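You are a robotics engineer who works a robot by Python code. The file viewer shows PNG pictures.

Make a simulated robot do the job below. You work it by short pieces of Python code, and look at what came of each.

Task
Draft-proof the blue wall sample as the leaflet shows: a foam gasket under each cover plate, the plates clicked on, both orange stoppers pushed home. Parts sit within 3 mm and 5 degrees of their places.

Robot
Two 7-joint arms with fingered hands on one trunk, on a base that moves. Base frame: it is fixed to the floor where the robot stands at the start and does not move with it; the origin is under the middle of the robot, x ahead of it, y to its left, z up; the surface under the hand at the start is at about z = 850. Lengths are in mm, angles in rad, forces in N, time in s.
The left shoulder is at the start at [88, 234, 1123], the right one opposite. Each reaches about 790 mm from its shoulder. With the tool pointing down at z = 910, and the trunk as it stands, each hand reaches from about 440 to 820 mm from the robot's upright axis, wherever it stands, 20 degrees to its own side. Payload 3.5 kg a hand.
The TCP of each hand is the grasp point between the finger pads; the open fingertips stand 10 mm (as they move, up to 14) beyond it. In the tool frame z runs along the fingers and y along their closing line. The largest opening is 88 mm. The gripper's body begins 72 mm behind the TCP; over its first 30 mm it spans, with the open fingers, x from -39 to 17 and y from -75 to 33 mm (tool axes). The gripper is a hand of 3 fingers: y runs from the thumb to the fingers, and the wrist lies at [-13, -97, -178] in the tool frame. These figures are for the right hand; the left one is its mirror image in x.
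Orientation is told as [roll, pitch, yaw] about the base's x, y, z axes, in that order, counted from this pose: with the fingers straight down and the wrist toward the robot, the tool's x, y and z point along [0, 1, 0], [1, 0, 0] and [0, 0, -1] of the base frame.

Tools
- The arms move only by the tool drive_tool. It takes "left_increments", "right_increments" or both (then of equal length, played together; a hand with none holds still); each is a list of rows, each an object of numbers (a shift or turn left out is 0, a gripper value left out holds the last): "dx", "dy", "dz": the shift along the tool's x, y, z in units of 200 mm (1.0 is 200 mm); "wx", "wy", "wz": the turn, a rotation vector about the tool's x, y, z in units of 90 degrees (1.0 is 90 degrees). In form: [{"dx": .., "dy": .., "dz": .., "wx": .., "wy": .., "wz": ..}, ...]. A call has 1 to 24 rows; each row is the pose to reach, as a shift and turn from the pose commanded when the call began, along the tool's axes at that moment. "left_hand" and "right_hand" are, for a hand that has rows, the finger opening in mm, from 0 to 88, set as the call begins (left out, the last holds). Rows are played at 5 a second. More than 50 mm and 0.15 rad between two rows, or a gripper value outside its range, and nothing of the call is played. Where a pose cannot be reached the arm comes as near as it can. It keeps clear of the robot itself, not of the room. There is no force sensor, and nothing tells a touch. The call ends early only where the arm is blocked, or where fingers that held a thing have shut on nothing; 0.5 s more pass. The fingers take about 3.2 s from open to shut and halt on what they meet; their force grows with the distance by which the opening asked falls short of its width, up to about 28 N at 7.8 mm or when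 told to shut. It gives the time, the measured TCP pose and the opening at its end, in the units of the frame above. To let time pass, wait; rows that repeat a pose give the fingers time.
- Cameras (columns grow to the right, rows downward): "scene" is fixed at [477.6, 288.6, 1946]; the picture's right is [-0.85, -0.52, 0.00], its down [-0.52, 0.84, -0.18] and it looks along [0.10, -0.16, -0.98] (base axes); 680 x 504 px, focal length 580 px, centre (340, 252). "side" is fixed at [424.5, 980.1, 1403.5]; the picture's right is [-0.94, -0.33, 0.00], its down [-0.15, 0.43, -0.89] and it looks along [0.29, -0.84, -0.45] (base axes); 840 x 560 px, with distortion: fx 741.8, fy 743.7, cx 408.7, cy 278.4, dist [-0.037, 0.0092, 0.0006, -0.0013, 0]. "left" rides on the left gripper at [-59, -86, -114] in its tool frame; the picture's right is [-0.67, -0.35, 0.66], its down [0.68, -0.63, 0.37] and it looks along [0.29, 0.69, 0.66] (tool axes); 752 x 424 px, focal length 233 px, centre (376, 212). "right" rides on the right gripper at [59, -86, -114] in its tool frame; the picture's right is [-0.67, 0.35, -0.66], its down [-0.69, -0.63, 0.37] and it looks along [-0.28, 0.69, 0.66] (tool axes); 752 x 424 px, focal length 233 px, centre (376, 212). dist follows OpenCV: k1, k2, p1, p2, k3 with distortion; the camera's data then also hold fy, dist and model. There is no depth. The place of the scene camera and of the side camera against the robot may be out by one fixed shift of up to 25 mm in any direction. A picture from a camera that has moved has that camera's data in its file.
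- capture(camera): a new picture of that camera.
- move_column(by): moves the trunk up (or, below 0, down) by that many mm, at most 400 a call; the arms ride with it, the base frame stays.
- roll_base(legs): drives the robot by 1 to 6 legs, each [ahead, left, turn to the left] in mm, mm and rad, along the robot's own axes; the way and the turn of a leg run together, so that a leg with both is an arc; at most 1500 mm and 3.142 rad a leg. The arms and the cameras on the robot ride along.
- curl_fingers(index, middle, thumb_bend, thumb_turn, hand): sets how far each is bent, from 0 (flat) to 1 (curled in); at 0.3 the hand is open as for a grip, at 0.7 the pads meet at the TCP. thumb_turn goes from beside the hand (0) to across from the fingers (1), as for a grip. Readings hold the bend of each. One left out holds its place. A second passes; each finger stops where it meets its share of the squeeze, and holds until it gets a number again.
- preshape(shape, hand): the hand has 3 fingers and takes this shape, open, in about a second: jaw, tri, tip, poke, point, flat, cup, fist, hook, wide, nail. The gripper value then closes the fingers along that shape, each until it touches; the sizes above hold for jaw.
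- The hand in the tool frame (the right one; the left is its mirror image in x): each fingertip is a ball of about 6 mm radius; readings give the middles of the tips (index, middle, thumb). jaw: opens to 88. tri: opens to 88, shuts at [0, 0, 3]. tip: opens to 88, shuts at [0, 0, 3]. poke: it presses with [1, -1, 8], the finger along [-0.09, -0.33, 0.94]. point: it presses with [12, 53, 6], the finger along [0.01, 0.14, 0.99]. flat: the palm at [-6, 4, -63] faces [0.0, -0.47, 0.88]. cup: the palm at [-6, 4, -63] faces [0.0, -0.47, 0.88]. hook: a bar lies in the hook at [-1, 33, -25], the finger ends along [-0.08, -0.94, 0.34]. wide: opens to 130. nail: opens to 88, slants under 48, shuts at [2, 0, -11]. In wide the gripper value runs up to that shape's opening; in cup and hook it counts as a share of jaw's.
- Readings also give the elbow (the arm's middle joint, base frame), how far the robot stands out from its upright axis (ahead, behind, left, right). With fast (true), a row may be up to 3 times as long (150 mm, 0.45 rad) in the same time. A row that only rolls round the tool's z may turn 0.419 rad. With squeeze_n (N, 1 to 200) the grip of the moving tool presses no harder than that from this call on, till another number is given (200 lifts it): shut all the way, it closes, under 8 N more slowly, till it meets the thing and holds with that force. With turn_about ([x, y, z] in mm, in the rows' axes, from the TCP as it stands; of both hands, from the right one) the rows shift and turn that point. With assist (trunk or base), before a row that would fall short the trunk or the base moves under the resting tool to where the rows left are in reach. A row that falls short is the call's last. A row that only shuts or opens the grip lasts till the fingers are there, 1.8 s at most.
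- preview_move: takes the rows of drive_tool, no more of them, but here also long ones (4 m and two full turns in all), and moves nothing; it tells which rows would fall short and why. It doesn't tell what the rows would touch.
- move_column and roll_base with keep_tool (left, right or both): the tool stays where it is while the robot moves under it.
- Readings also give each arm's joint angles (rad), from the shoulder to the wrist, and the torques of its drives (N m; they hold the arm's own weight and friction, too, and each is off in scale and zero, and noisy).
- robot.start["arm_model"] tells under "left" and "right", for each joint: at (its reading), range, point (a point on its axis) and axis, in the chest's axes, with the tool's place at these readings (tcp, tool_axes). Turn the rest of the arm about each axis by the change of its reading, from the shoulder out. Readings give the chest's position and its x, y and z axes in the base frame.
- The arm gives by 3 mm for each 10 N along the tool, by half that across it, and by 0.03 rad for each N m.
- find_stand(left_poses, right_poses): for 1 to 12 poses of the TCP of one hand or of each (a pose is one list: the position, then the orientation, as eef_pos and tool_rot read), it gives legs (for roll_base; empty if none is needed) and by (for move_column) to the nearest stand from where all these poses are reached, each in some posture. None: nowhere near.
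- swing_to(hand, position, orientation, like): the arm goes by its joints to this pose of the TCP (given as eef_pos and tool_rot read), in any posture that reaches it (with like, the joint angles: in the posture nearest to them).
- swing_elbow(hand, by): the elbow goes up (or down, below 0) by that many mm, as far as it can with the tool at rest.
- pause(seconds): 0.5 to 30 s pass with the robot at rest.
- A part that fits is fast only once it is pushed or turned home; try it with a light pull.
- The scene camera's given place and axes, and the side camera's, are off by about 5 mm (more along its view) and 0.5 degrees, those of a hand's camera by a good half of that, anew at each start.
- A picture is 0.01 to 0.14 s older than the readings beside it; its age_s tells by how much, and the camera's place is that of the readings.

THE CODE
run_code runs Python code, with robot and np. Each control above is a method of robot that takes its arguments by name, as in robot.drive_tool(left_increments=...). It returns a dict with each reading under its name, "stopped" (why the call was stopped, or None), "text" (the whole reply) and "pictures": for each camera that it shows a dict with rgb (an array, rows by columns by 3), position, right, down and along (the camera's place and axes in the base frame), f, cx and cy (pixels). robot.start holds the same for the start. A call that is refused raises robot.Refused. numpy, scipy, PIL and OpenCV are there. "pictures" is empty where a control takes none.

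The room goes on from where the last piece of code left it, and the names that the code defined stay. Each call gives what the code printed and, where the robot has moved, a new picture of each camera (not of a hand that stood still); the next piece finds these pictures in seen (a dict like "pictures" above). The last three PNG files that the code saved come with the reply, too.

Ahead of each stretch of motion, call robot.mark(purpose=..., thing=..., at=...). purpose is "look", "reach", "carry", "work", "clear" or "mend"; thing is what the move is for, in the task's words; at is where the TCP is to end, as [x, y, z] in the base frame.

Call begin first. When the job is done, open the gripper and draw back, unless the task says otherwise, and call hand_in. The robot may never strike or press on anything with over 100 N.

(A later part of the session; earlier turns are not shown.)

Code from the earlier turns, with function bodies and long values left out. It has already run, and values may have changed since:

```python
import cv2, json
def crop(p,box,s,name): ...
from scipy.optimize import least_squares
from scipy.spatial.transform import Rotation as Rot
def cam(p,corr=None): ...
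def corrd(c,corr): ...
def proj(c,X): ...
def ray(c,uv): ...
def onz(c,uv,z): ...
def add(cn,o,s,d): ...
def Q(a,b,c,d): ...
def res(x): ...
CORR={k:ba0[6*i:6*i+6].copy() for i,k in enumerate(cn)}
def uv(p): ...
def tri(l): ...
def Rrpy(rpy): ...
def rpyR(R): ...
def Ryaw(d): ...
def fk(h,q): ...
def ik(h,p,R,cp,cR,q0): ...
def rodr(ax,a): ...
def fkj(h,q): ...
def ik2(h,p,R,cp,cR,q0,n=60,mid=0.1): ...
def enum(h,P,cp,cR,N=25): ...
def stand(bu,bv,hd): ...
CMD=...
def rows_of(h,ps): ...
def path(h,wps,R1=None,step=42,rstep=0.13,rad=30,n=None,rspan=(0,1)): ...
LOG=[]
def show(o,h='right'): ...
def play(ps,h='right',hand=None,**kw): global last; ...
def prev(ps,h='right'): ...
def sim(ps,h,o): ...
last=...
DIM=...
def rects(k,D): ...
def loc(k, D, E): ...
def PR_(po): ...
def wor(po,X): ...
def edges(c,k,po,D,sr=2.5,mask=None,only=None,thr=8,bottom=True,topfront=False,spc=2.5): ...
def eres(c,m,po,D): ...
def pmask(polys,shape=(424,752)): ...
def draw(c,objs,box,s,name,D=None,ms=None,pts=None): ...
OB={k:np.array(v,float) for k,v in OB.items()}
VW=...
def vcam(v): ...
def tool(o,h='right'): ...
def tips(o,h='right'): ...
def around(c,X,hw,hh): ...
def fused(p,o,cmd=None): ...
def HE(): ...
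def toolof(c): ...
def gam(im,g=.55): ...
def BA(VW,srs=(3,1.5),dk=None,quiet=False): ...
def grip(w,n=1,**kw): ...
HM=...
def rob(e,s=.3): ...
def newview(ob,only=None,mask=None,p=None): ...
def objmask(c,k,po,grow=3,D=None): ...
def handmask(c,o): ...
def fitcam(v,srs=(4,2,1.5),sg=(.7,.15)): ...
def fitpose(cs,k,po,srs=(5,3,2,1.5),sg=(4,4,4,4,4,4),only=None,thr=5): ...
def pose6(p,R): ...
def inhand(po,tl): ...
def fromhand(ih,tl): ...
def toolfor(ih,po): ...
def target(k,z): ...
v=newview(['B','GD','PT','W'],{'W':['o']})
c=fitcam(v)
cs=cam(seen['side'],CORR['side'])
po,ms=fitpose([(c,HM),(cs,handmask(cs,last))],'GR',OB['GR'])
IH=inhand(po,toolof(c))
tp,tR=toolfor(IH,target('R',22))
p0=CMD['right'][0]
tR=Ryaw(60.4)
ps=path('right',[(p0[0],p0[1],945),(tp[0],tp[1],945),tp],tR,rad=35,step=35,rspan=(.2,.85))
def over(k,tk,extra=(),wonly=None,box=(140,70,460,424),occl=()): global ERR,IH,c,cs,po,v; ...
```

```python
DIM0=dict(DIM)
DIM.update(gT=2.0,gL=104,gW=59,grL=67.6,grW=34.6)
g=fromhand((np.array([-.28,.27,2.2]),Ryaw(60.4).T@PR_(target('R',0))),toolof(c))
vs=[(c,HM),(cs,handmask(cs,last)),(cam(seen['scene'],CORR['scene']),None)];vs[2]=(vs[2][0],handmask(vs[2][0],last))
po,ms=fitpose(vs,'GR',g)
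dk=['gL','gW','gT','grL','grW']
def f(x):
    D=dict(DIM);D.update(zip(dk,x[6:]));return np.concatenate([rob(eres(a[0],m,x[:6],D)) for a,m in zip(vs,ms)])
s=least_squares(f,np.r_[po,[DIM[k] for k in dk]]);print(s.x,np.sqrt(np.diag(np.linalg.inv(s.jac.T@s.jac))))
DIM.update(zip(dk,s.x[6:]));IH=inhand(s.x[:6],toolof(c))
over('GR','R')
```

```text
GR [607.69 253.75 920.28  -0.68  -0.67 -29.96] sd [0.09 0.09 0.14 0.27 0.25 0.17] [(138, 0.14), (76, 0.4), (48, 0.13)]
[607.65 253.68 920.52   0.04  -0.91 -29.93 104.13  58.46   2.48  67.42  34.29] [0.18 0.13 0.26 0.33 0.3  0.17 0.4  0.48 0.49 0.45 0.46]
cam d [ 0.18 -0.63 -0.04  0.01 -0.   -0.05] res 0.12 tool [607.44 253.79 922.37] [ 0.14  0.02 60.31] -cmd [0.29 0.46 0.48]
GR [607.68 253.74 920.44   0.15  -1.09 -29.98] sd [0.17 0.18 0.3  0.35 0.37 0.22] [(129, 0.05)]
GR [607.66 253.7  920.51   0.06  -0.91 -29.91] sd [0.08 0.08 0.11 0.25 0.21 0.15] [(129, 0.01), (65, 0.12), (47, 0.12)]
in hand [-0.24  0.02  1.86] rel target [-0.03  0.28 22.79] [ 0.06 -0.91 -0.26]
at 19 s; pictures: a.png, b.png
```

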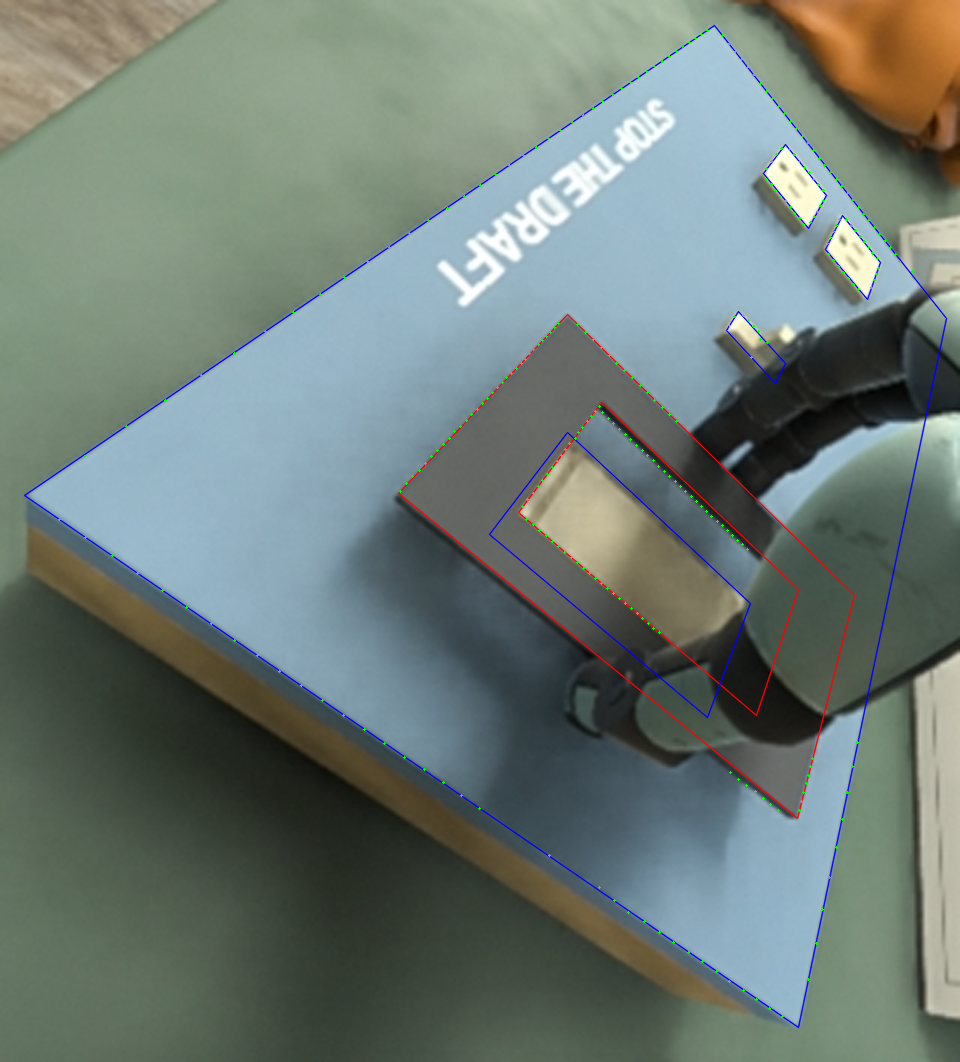

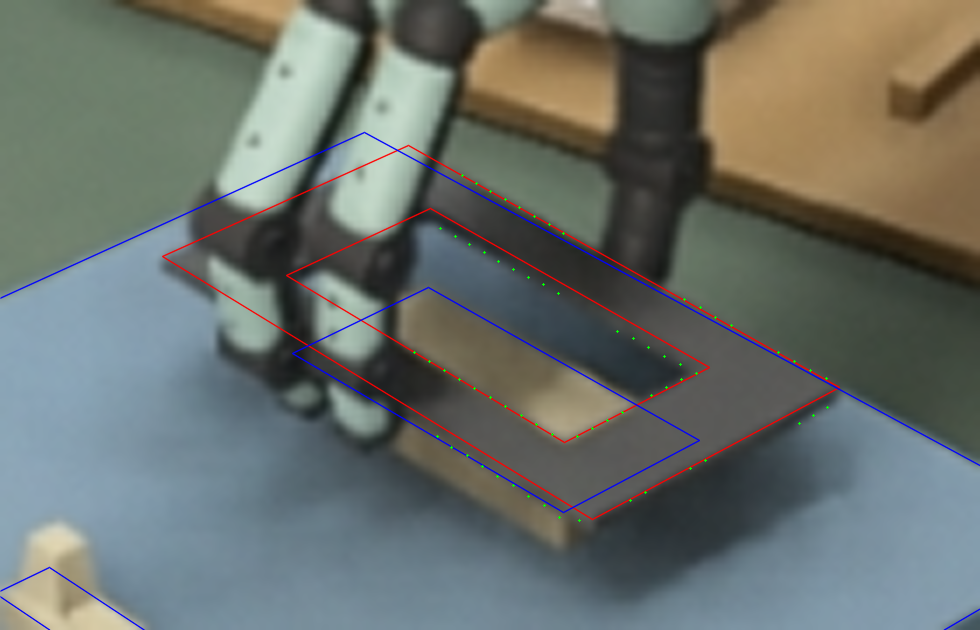

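```python
VW.append(v)
def goal(tk,z,off=(0,0)):
    T=target(tk,z);T[:3]+=PR_(T)@np.r_[off,0]
    tp,tR=toolfor(IH,T);return tp-ERR[0],ERR[1].T@tR
tp,tR=goal('R',7.4);print(tp,np.degrees(rpyR(tR)))
robot.mark(purpose='carry',thing='foam gasket for the rocker switch',at=tp.tolist())
o=play(path('right',[tp],tR,step=5))
```

```text
[607.07 253.06 906.51] [ 0.91  0.06 60.66]
t 20.3 stopped None | pos [607.8, 253.4, 907.7] rot [ 0.8   0.17 60.85] w 54.3 tips [[5.1, 33.1, 3.3], [-9.0, 33.8, 3.2], [0.6, -34.0, 1.6]]
   cmd [607.07 253.06 906.51] [ 0.91  0.06 60.66] q [1.431, 0.819, -1.143, 1.934, 1.728, -1.147, 0.393] tq [11.31, 2.98, 5.2, 0.39, 0.04, -0.1, -0.03] elbow [424.5, -86.0, 1073.8]
at 20 s; pictures: scene, right, side
```

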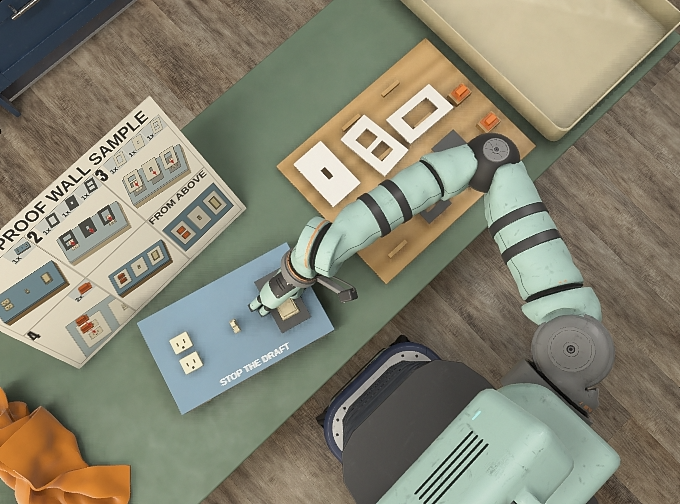

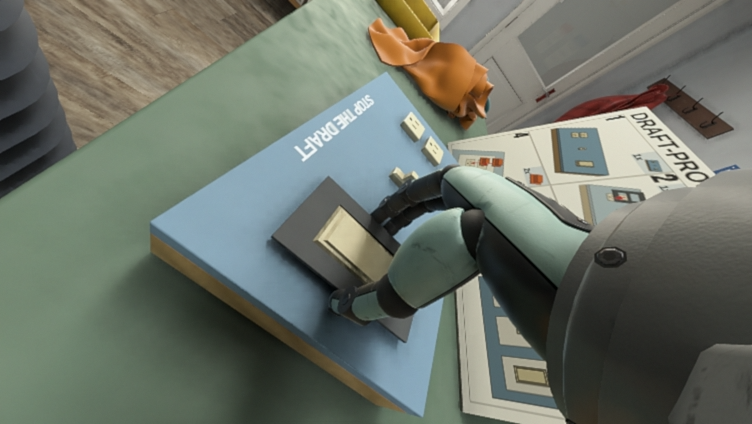

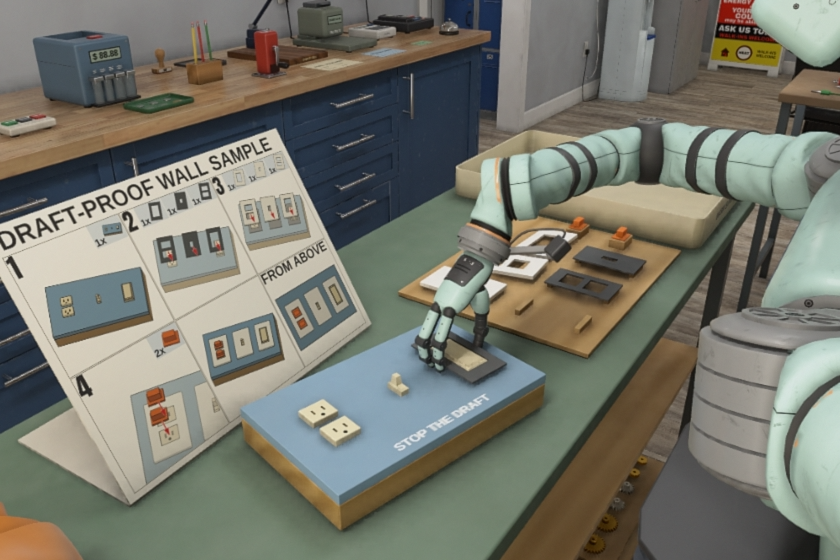

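```python
over('GR','R')
crop(seen['right'],(255,165,455,350),6,'a.png')
```

```text
cam d [ 0.29 -0.04 -0.36 -0.01  0.02  0.07] res 0.13 tool [607.82 253.22 908.12] [ 0.82  0.2  60.84] -cmd [0.76 0.16 1.61]
GR [608.44 253.92 905.95  -0.91  -1.32 -29.32] sd [0.17 0.2  0.32 0.38 0.42 0.22] [(121, 0.11)]
GR [608.03 253.36 906.83  -0.9   -0.46 -29.35] sd [0.09 0.12 0.15 0.33 0.27 0.21] [(122, 0.14), (75, 0.41), (44, 0.18)]
in hand [-0.14  0.23  1.29] rel target [0.47 0.17 9.11] [-0.9  -0.46  0.3 ]
at 20 s; pictures: b.png, a.png
```

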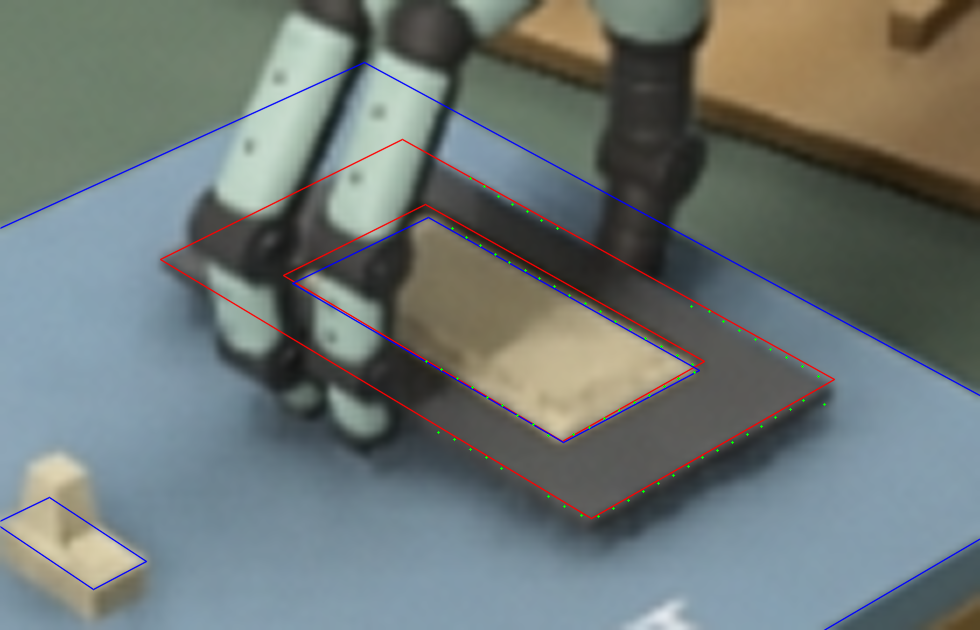

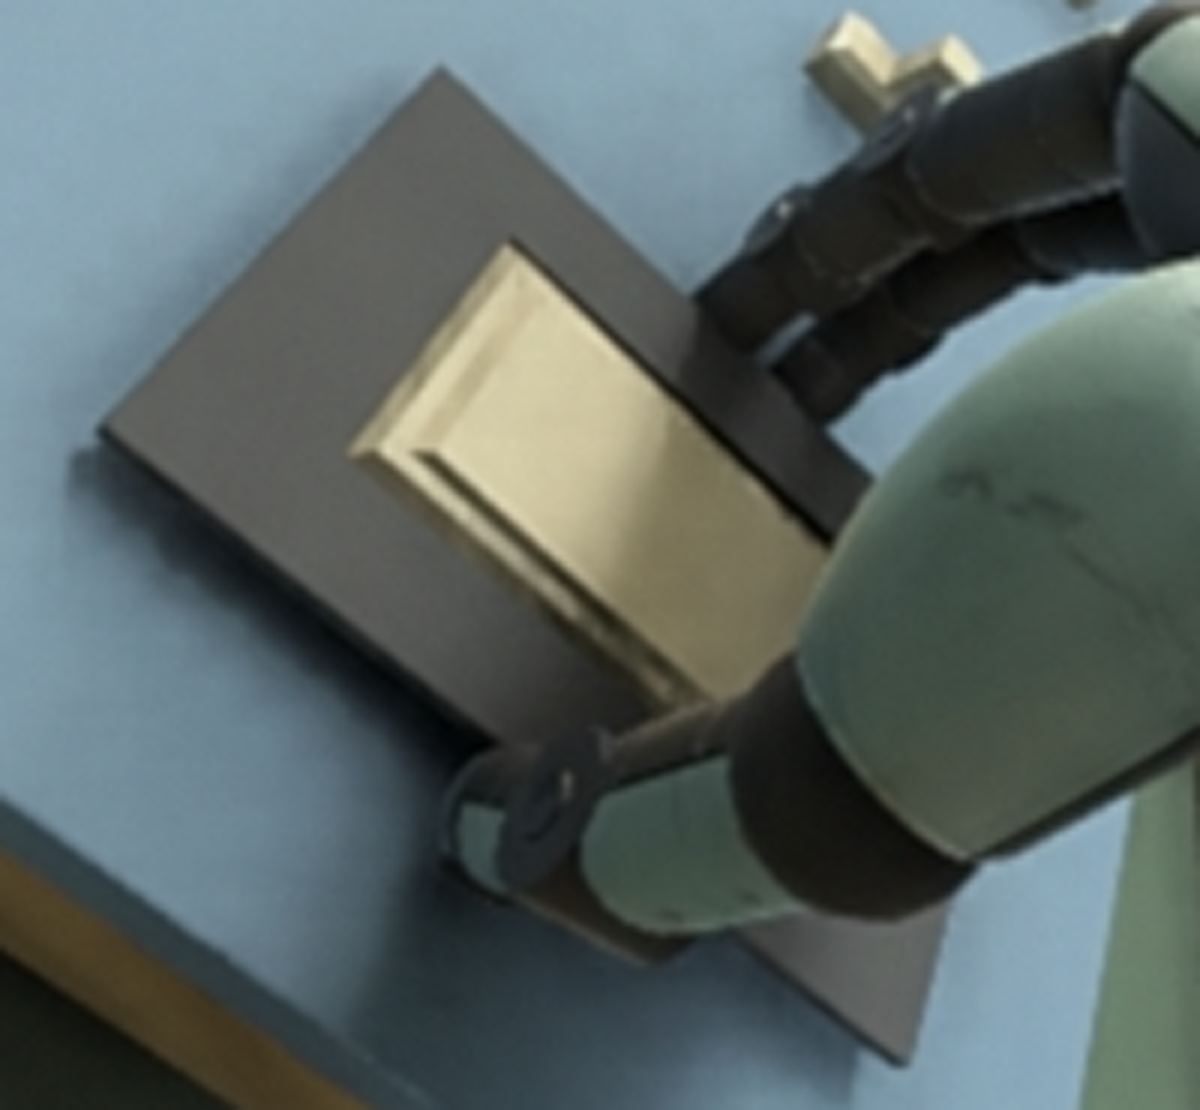

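```python
robot.mark(purpose='clear',thing='foam gasket for the rocker switch',at=[607,253,945])
o=grip(70)
q=robot.capture(camera='right')['pictures']['right'];crop(q,(255,165,455,350),6,'a.png')
q=robot.capture(camera='side')['pictures']['side'];crop(q,(390,300,530,400),7,'b.png')
```

```text
t 21.8 stopped None | pos [607.8, 253.0, 907.9] rot [ 0.8   0.11 60.85] w 70.3 tips [[4.4, 40.7, 2.5], [-8.8, 44.2, 2.7], [-0.3, -42.1, 1.4]]
   cmd [607.07 253.06 906.51] [ 0.91  0.06 60.66] q [1.429, 0.82, -1.141, 1.934, 1.724, -1.143, 0.391] tq [11.55, 3.21, 5.14, 1.19, 0.11, 0.1, 0.02] elbow [423.2, -84.7, 1078.3]
at 22 s; pictures: scene, right, side, a.png, b.png
```

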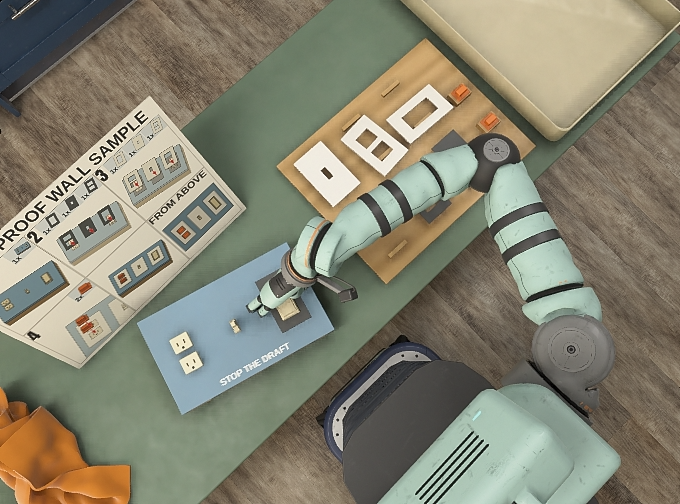

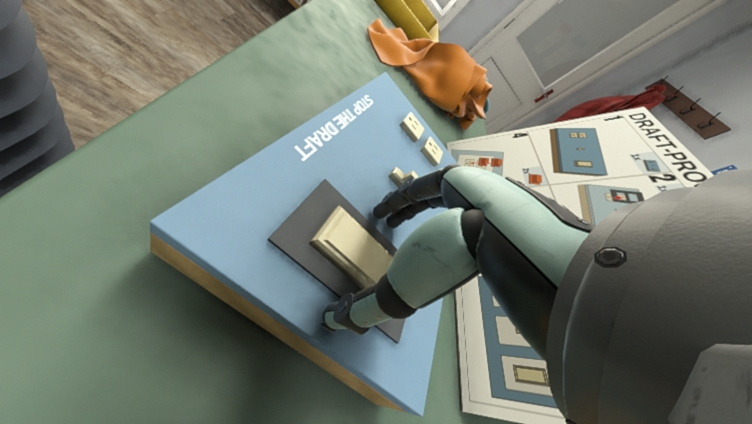

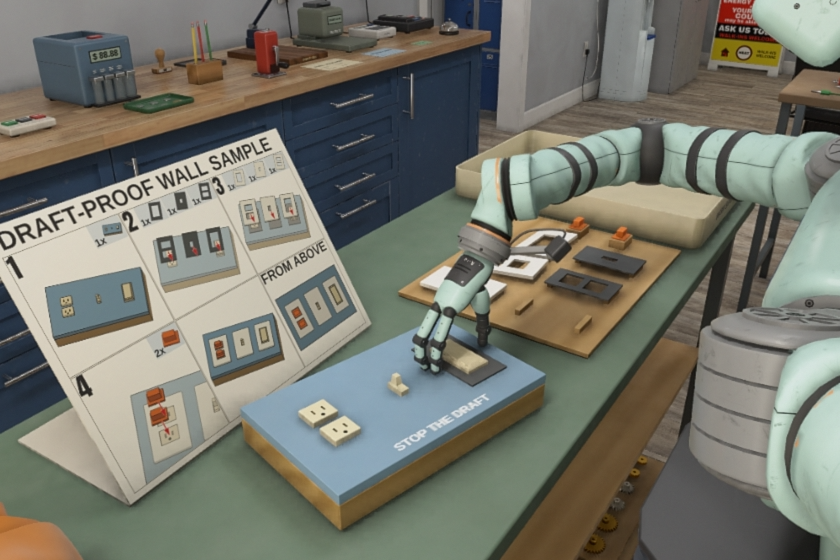

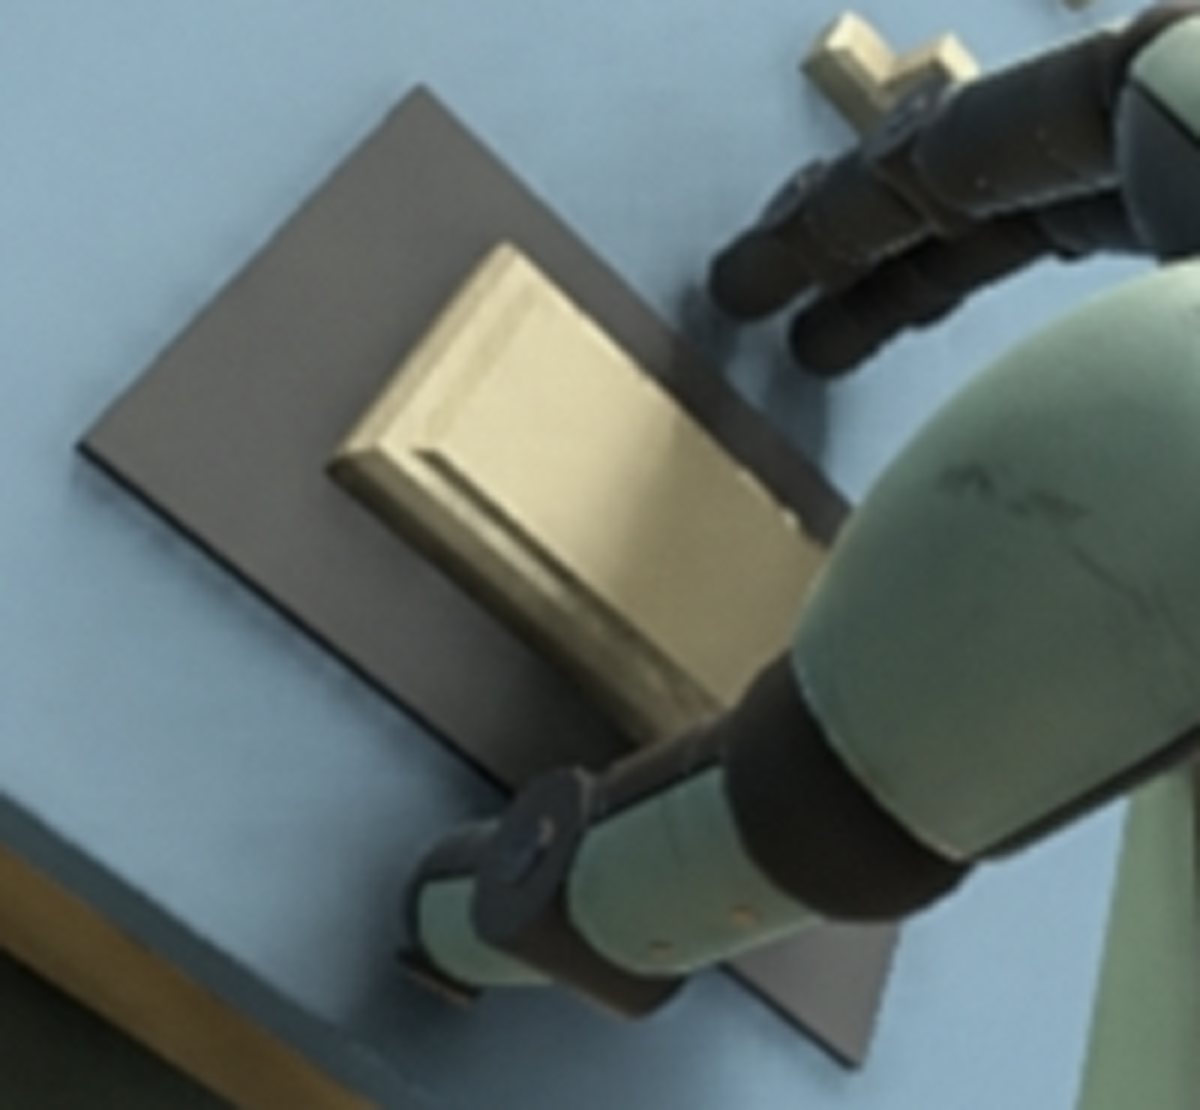

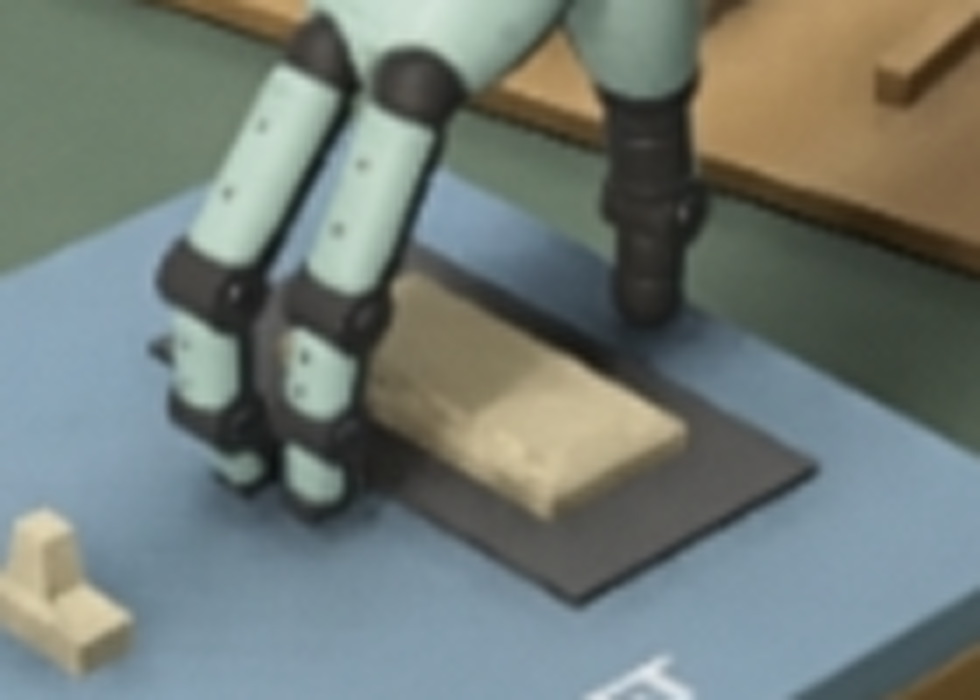

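```python
PL={'GR':target('R',2.5)}
def hop(tp,tR,zc,up=22,down=28,step=42,lift=(8,)):
    # rise, cross, and come down on a vertical last stretch
    sv=CMD['right'];p0,Rc=sv;tp=np.array(tp,float);Z=np.array([0,0,1.])
    a=p0+Z*up;b=tp+Z*down
    W=[a,np.r_[p0[:2],max(zc,a[2]+1)],np.r_[tp[:2],max(zc,b[2]+1)],b];pts=[p0,a]
    for i in (1,2):
        A,B,C=W[i-1:i+2];l1=np.linalg.norm(A-B);l2=np.linalg.norm(C-B)
        s=A if i==1 else B+(A-B)/l1*min(70,l1/2);e=C if i==2 else B+(C-B)/l2*min(70,l2/2)
        pts+=[(1-t)**2*s+2*t*(1-t)*B+t*t*e for t in np.linspace(0,1,10)]
    pts=np.array(pts+[tp]);L=np.r_[0,np.cumsum(np.linalg.norm(np.diff(pts,axis=0),axis=1))]
    for N in range(3,25):
        i=np.arange(N);w=np.minimum(np.minimum(8+9*i,5+7*(N-1-i)),step)
        if w.sum()>=L[-1]:
            s=np.cumsum(w)/w.sum()*L[-1];free=(s>up+3)&(s-w<L[-1]-down-3)
            rv=Rot.from_matrix(tR@Rc.T).as_rotvec()
            if free.sum()*.14>=np.linalg.norm(rv) and free.sum()>0:break
    else: raise Exception('too long')
    sr=np.cumsum(free)/free.sum()
    return [(np.array([np.interp(x,L,pts[:,j]) for j in range(3)]),Rot.from_rotvec(rv*y).as_matrix()@Rc) for x,y in zip(s,sr)]
def chk(ps):
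    t=robot.preview_move(right_increments=rows_of('right',ps))['text'];print(len(ps),t.split('\n')[0]);assert 'every row' in t,t
tp=np.r_[OB['GT'][:2]+[0.1,0.3],872.6];ps=hop(tp,Ryaw(73.7),945,up=15);chk(ps)
robot.mark(purpose='reach',thing='foam gasket for the toggle switch',at=tp.tolist())
o=play(ps)
```

```text
17 every row is in reach
t 25.7 stopped None | pos [466.0, -153.8, 872.7] rot [ 0.06 -0.06 73.68] w 68.8 tips [[4.4, 40.7, 2.5], [-9.7, 40.7, 2.7], [-0.3, -42.1, 1.4]]
   cmd [ 465.59 -153.96  872.6 ] [ 0.   0.  73.7] q [0.74, 1.681, -0.843, 1.607, 2.794, -1.435, -1.22] tq [7.39, 10.88, 6.27, -0.21, 0.4, 0.12, 0.02] elbow [181.7, -190.8, 1139.7]
at 26 s; pictures: scene, right, side
```

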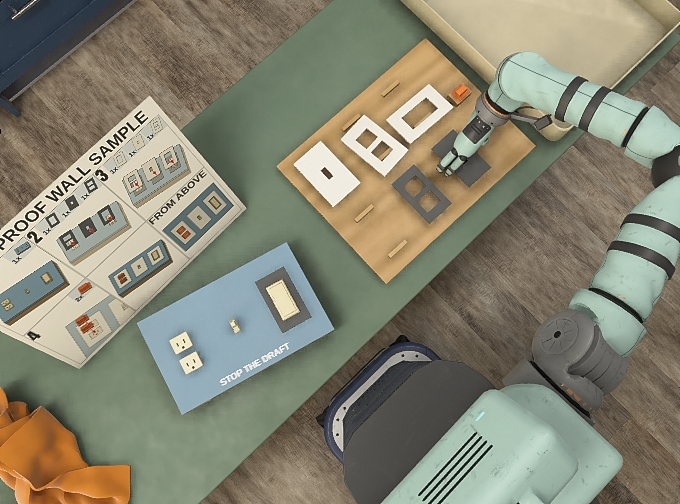

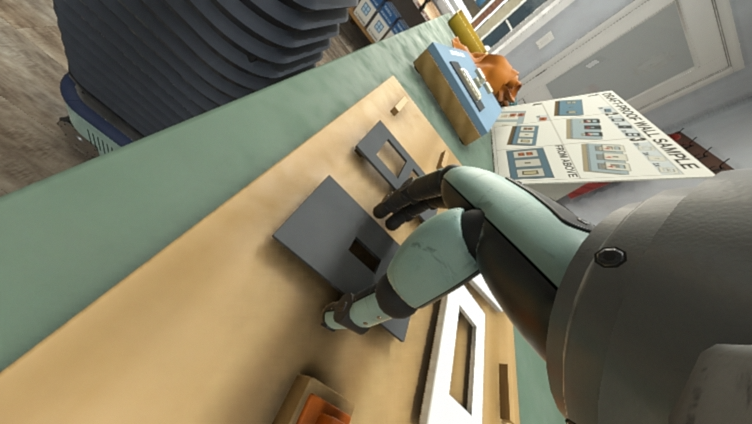

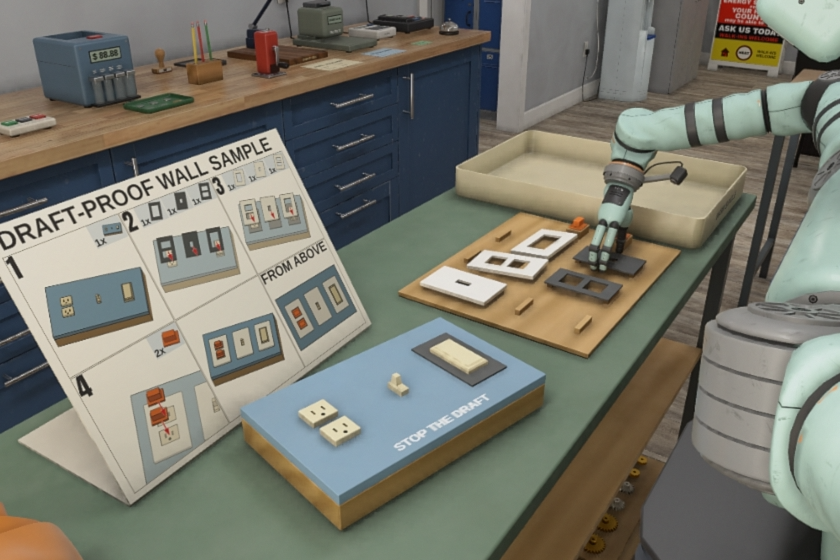

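```python
vGT=newview(['B','GD','PR','W'],{'W':['o']},mask=HM|pmask([[(315,305),(345,290),(380,320),(365,338),(320,335)]]))
PS4={k:seen[k] for k in ['scene','side']}
for kk in ['scene','side']:pass
fitpose([(cam(seen[kk],CORR[kk]),None) for kk in ['scene','side']],'GR',PL['GR']);print(PL['GR'])
o=grip(0,squeeze_n=6)
assert 52<o['right_gripper_width']<60
IH=(np.array([-.3,.1,2.2]),Ryaw(60.35).T@PR_(target('R',0)));ERR=(np.array([.3,.3,.5]),np.eye(3))
tp,tR=goal('T',29);ps=hop(tp,tR,955,up=20,down=8);chk(ps)
robot.mark(purpose='carry',thing='foam gasket for the toggle switch',at=[float(tp[0]),float(tp[1]),907])
o=play(ps)
```

```text
GR [607.79 252.63 900.88  -0.18   0.09 -29.42] sd [0.17 0.21 0.19 0.31 0.22 0.28] [(116, 0.13), (108, 0.12)]
[607.55 253.44 900.22   0.     0.   -29.65]
t 27.2 stopped None | pos [466.9, -155.6, 874.2] rot [-0.06 -0.06 73.68] w 53.4 tips [[4.9, 32.1, 2.6], [-9.2, 32.8, 3.2], [-0.4, -35.2, 2.2]]
   cmd [ 465.59 -153.96  872.6 ] [ 0.   0.  73.7] q [0.74, 1.681, -0.843, 1.606, 2.794, -1.436, -1.222] tq [7.53, 10.27, 5.99, -0.36, 0.4, 0.03, 0.03] elbow [181.7, -190.8, 1139.7]
19 every row is in reach
t 28.3 stopped stopped in row 4 (right hand): the held thing left the tool; the commanded pose is now the measured one | pos [470.5, -140.7, 932.2] rot [-0.11  0.23 71.91] w 35.0 tips [[5.2, 20.8, 3.5], [-8.3, 25.6, 2.5], [0.4, -22.8, 1.4]]
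   cmd [653.93 335.76 928.43] [ 0.    0.   60.35] q [0.808, 1.763, -0.791, 1.681, 2.847, -1.489, -1.072] tq [7.06, 9.4, 5.96, -1.01, 0.48, 0.05, -0.02] elbow [173.3, -187.3, 1165.7]
t: 28.3
left_eef_pos: [517.8, 920.1, 801.9]
left_tool_rot: [-0.004, 0.003, 0.521]
left_gripper_width: 87.5
left_shape: jaw
left_bend: [0.3, 0.3, 0.3, 0.97]
left_fingertips: [[-5.6, 48.6, 1.3], [8.5, 49.8, 2.9], [0.6, -50.2, 1.0]]
left_joint angles: [1.627, 2.501, -2.442, 2.002, 0.517, -0.356, 1.606]
left_joint torques: [-2.18, 0.47, 4.53, -0.12, -0.03, 0.13, 0.12]
left_elbow: [234.6, 847.5, 1195.2]
right_eef_pos: [470.5, -140.7, 932.2]
right_tool_rot: [-0.002, 0.004, 1.255]
right_gripper_width: 35.0
right_shape: jaw
right_bend: [0.57, 0.53, 0.54, 1.0]
right_fingertips: [[5.2, 20.8, 3.5], [-8.3, 25.6, 2.5], [0.4, -22.8, 1.4]]
right_joint angles: [0.808, 1.763, -0.791, 1.681, 2.847, -1.489, -1.072]
right_joint torques: [7.06, 9.4, 5.96, -1.01, 0.48, 0.05, -0.02]
right_elbow: [173.3, -187.3, 1165.7]
right joints allow a turn about the tool's z of: [1.396, -0.349]
trunk travel left (down, up): [-191.0, 264.0]
robot x, y, heading: [173.5, 360.1, -0.265]
stands out: [480.0, 249.0, 687.0, 592.0]
chest position: [197.1, 352.9, 1113.3]
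chest axes: [[0.949, -0.2559, -0.1842], [0.2602, 0.9655, -0.0005], [0.178, -0.0475, 0.9829]]
stopped in row 4 (right hand): the held thing left the tool; the commanded pose is now the measured one
at 29 s; pictures: scene, right, side
```

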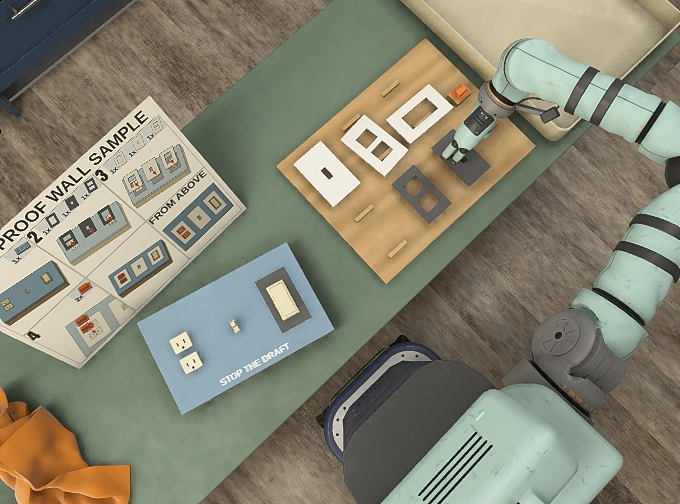

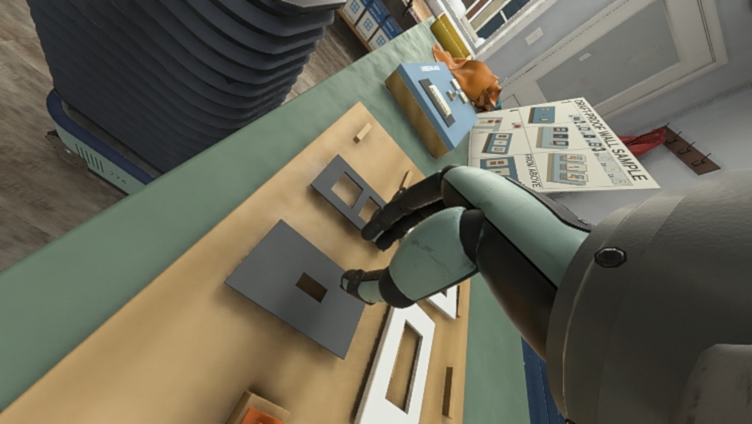

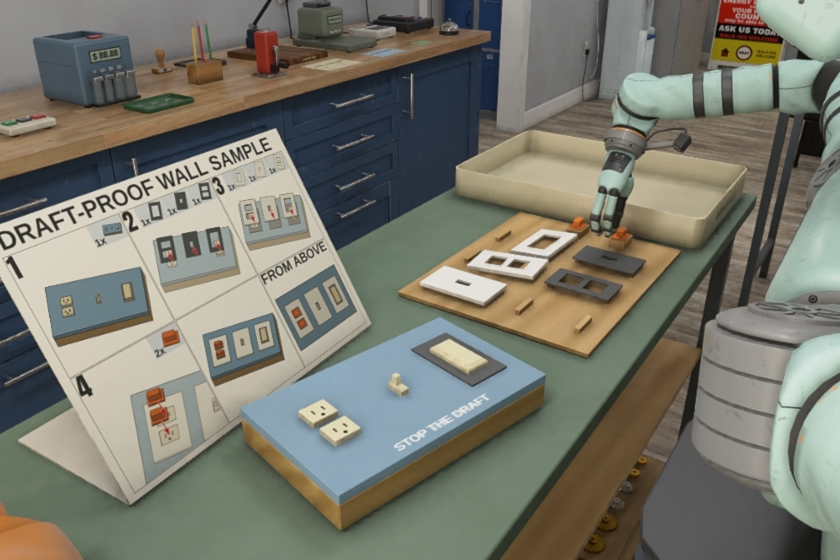

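```python
over('GT','T',occl=[('GR',PL['GR'])],box=(100,70,460,424))
```

```text
cam d [-0.36 -0.09  0.02 -0.06  0.09  0.06] res 0.22 tool [525.59   1.28 930.86] [-0.    0.14 68.17] -cmd [-128.34 -334.49    2.43]
GT [522.85  -0.22 929.99   0.97   2.24 -22.39] sd [0.42 0.54 0.68 1.28 0.94 0.63] [(45, 0.27)]
GT [523.3    0.74 929.37   0.38   1.84 -22.49] sd [0.2  0.27 0.23 0.7  0.4  0.47] [(44, 0.3), (35, 0.45), (24, 0.6)]
in hand [ 1.93 -1.35  1.5 ] rel target [  51.79 -356.29   31.64] [0.38 1.84 7.16]
at 29 s; pictures: a.png, b.png
```

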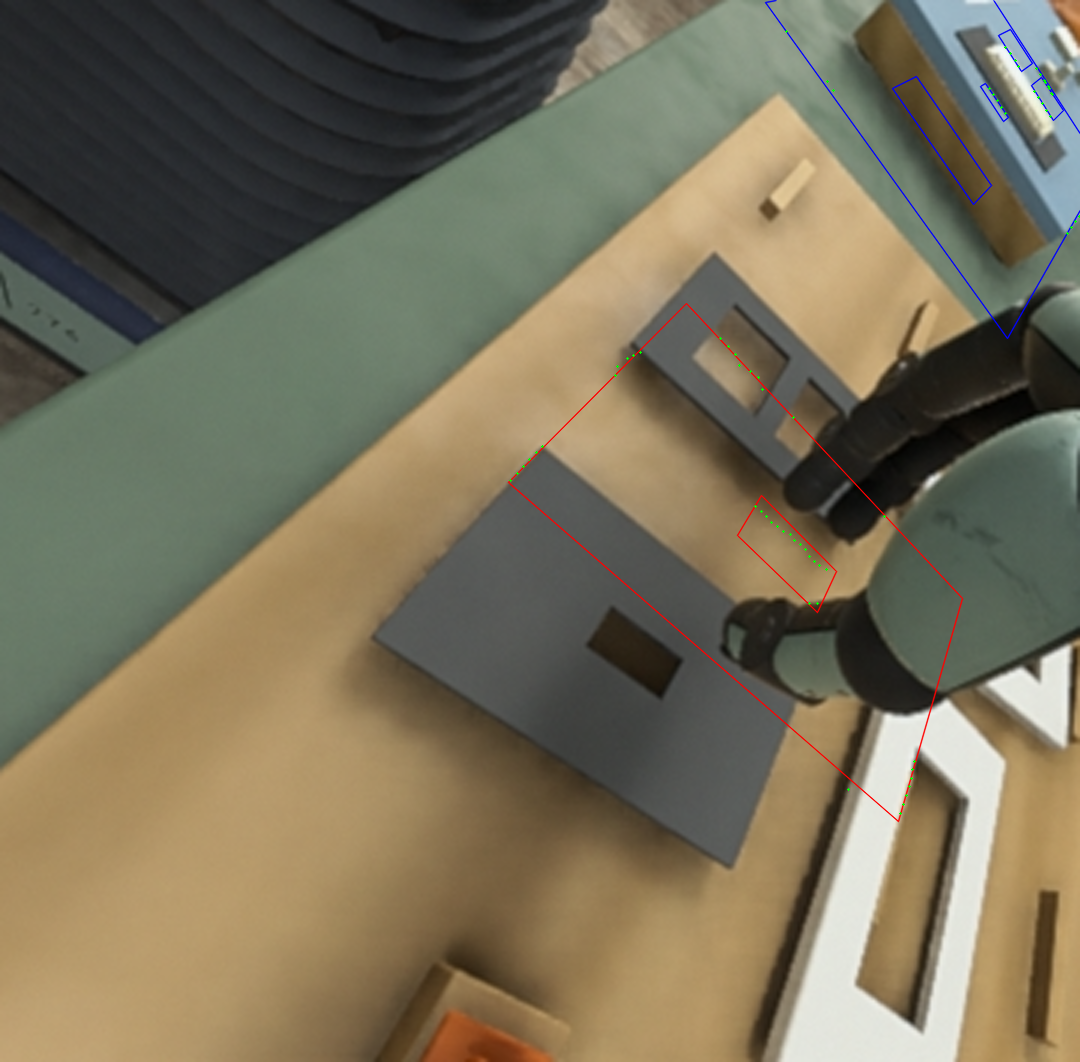

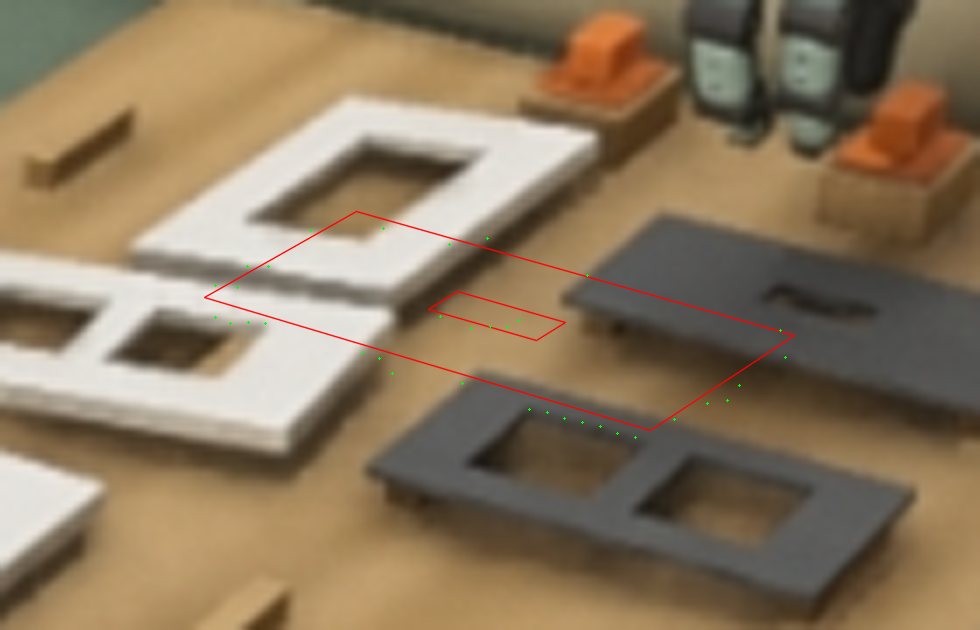

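```python
def play(ps,h='right',hand=None,**kw):
    global last
    a={h+'_increments':rows_of(h,ps)}
    if hand is not None:a[h+'_hand']=float(hand)
    o=robot.drive_tool(**a,**kw);CMD[h]=(np.array(ps[-1][0],float),ps[-1][1]);last=o;LOG.append(o)
    if o['stopped']:CMD[h]=tool(o,h)
    show(o,h);return o
CMD['right']=tool(last)
DIMG=dict(DIM);DIM.update(DIM0)
fitcam(vGT)
HMc=HM|pmask([[(355,228),(385,200),(400,250),(380,256)],[(335,268),(390,262),(395,312),(360,312),(335,290)]])
v=newview(['B','GD','PR','W'],{'W':['o']},mask=HMc);c=fitcam(v,sg=(1.5,.3))
cs=cam(seen['side'],CORR['side'])
po,ms=fitpose([(c,HMc),(cs,handmask(cs,last))],'GT',OB['GT']);print(OB['GT'])
draw(c,[('GT',po),('GD',OB['GD']),('PR',OB['PR'])],(200,140,460,424),4,'a.png',ms=ms[:1])
DIM.update(DIMG)
```

```text
cam d [-0.79 -0.2  -0.84 -0.05 -0.12 -0.12] res 0.21 tool [ 465.03 -154.1   873.16] [ 0.03 -0.2  73.57] -cmd [-0.56 -0.13  0.56]
cam d [-1.23  1.15 -0.18 -0.04 -0.1  -0.07] res 0.14 tool [ 469.92 -141.82  931.34] [-0.07  0.06 71.84] -cmd [-0.58 -1.12 -0.86]
GT [ 466.08 -155.16  870.21   -0.39   -0.11  -16.34] sd [0.1  0.08 0.19 0.32 0.3  0.16] [(144, 0.12), (73, 0.22)]
[ 465.49 -154.26  870.19   -0.     -0.    -16.27]
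at 29 s; pictures: a.png
```

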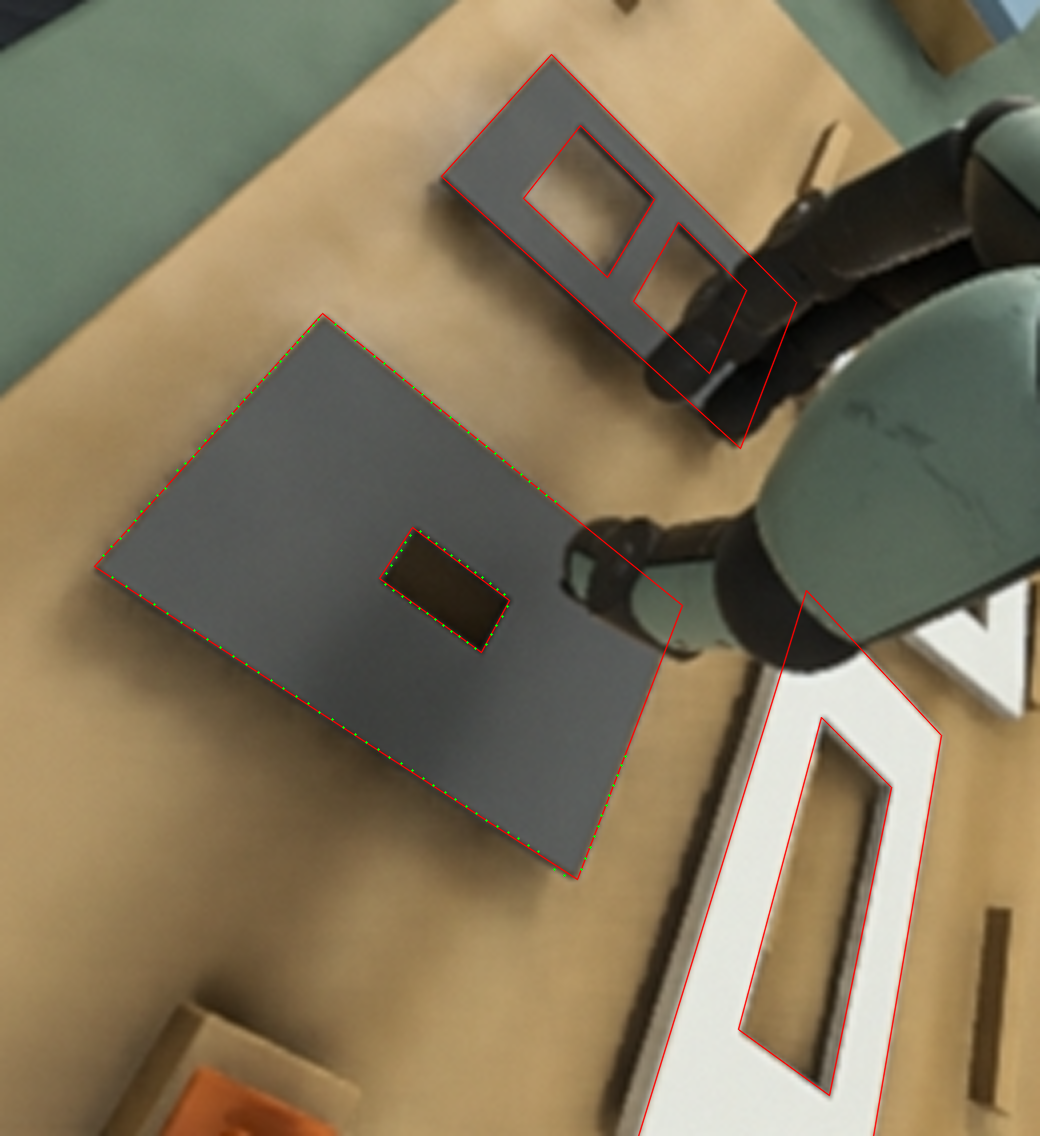

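```python
CMD['right']=(np.array([470.1,-141.4,931.4]),toolof(c)[1])
tp=np.r_[po[:2]+[.2,.4],871.1];tR=Ryaw(73.7)
ps=path('right',[tp+[0,0,28],tp+[0,0,14]],tR,n=7)+[(tp+[0,0,z],tR) for z in (8,3,0)];chk(ps)
robot.mark(purpose='mend',thing='foam gasket for the toggle switch',at=tp.tolist())
o=play(ps,hand=70,squeeze_n=8)
```

```text
10 every row is in reach
t 31.9 stopped None | pos [466.8, -156.1, 871.6] rot [-0.17  0.29 73.51] w 72.3 tips [[4.9, 40.7, 3.9], [-8.8, 40.7, 3.6], [0.1, -42.0, 3.4]]
   cmd [ 466.28 -154.76  871.1 ] [ 0.   0.  73.7] q [0.719, 1.672, -0.817, 1.606, 2.777, -1.435, -1.211] tq [7.26, 10.09, 6.07, -0.59, 0.38, 0.01, 0.02] elbow [183.9, -192.2, 1134.6]
at 32 s; pictures: scene, right, side
```

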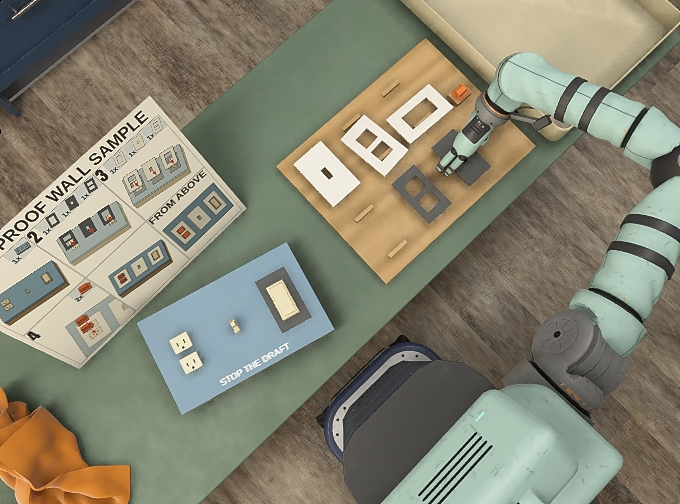

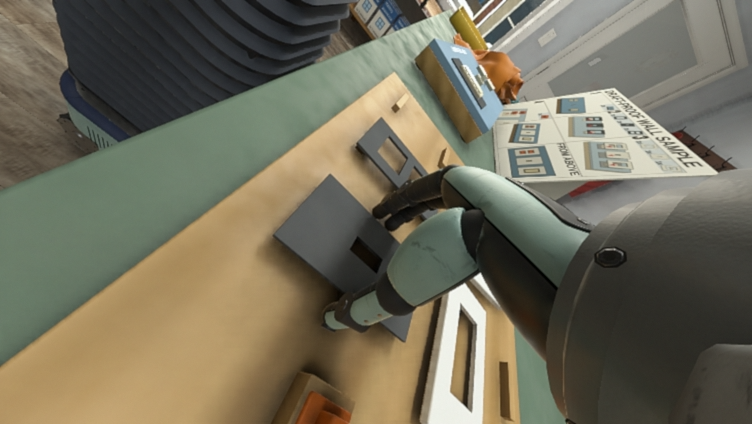

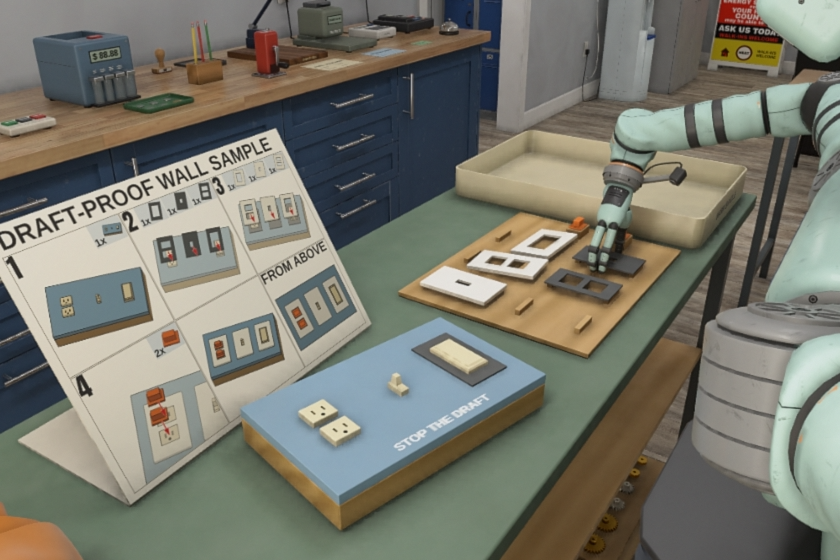

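```python
HMo=HM|pmask([[(315,305),(345,290),(380,320),(365,338),(320,335)]])
def atpart(k,po0,ob,mask,D=DIM0,sg=(1.2,.2)):
    global v,c,cs,po,IH,ERR
    sv=dict(DIM);DIM.update(D)
    v=newview(ob,{'W':['o']},mask=mask);c=fitcam(v,sg=sg);cs=cam(seen['side'],CORR['side'])
    po,ms=fitpose([(c,mask),(cs,handmask(cs,last))],k,po0);tl=toolof(c);IH=inhand(po,tl);print('in hand',IH[0])
    ERR=(tl[0]-CMD['right'][0],tl[1]@CMD['right'][1].T)
    T=np.array(last['right_fingertips'])@tl[1].T+tl[0];print('tips in part frame',((T-po[:3])@PR_(po)).round(1).tolist())
    draw(c,[(k,po)],(245,155,455,360),4,'a.png',ms=ms[:1]);DIM.update(sv)
atpart('GT',po,['B','GD','PR','W'],HMo)
```

```text
cam d [-0.64 -0.72 -0.2   0.11 -0.08 -0.03] res 0.23 tool [ 465.98 -155.14  871.35] [-0.19  0.18 73.42] -cmd [-0.3  -0.38  0.25]
GT [ 466.01 -155.12  870.3     0.13   -0.08  -16.3 ] sd [0.11 0.16 0.2  0.29 0.28 0.2 ] [(115, 0.13), (39, 0.37)]
in hand [-0.02  0.03  1.06]
tips in part frame [[-4.7, 40.7, -3.1], [9.0, 40.6, -2.8], [-0.3, -42.0, -2.1]]
at 32 s; pictures: a.png
```

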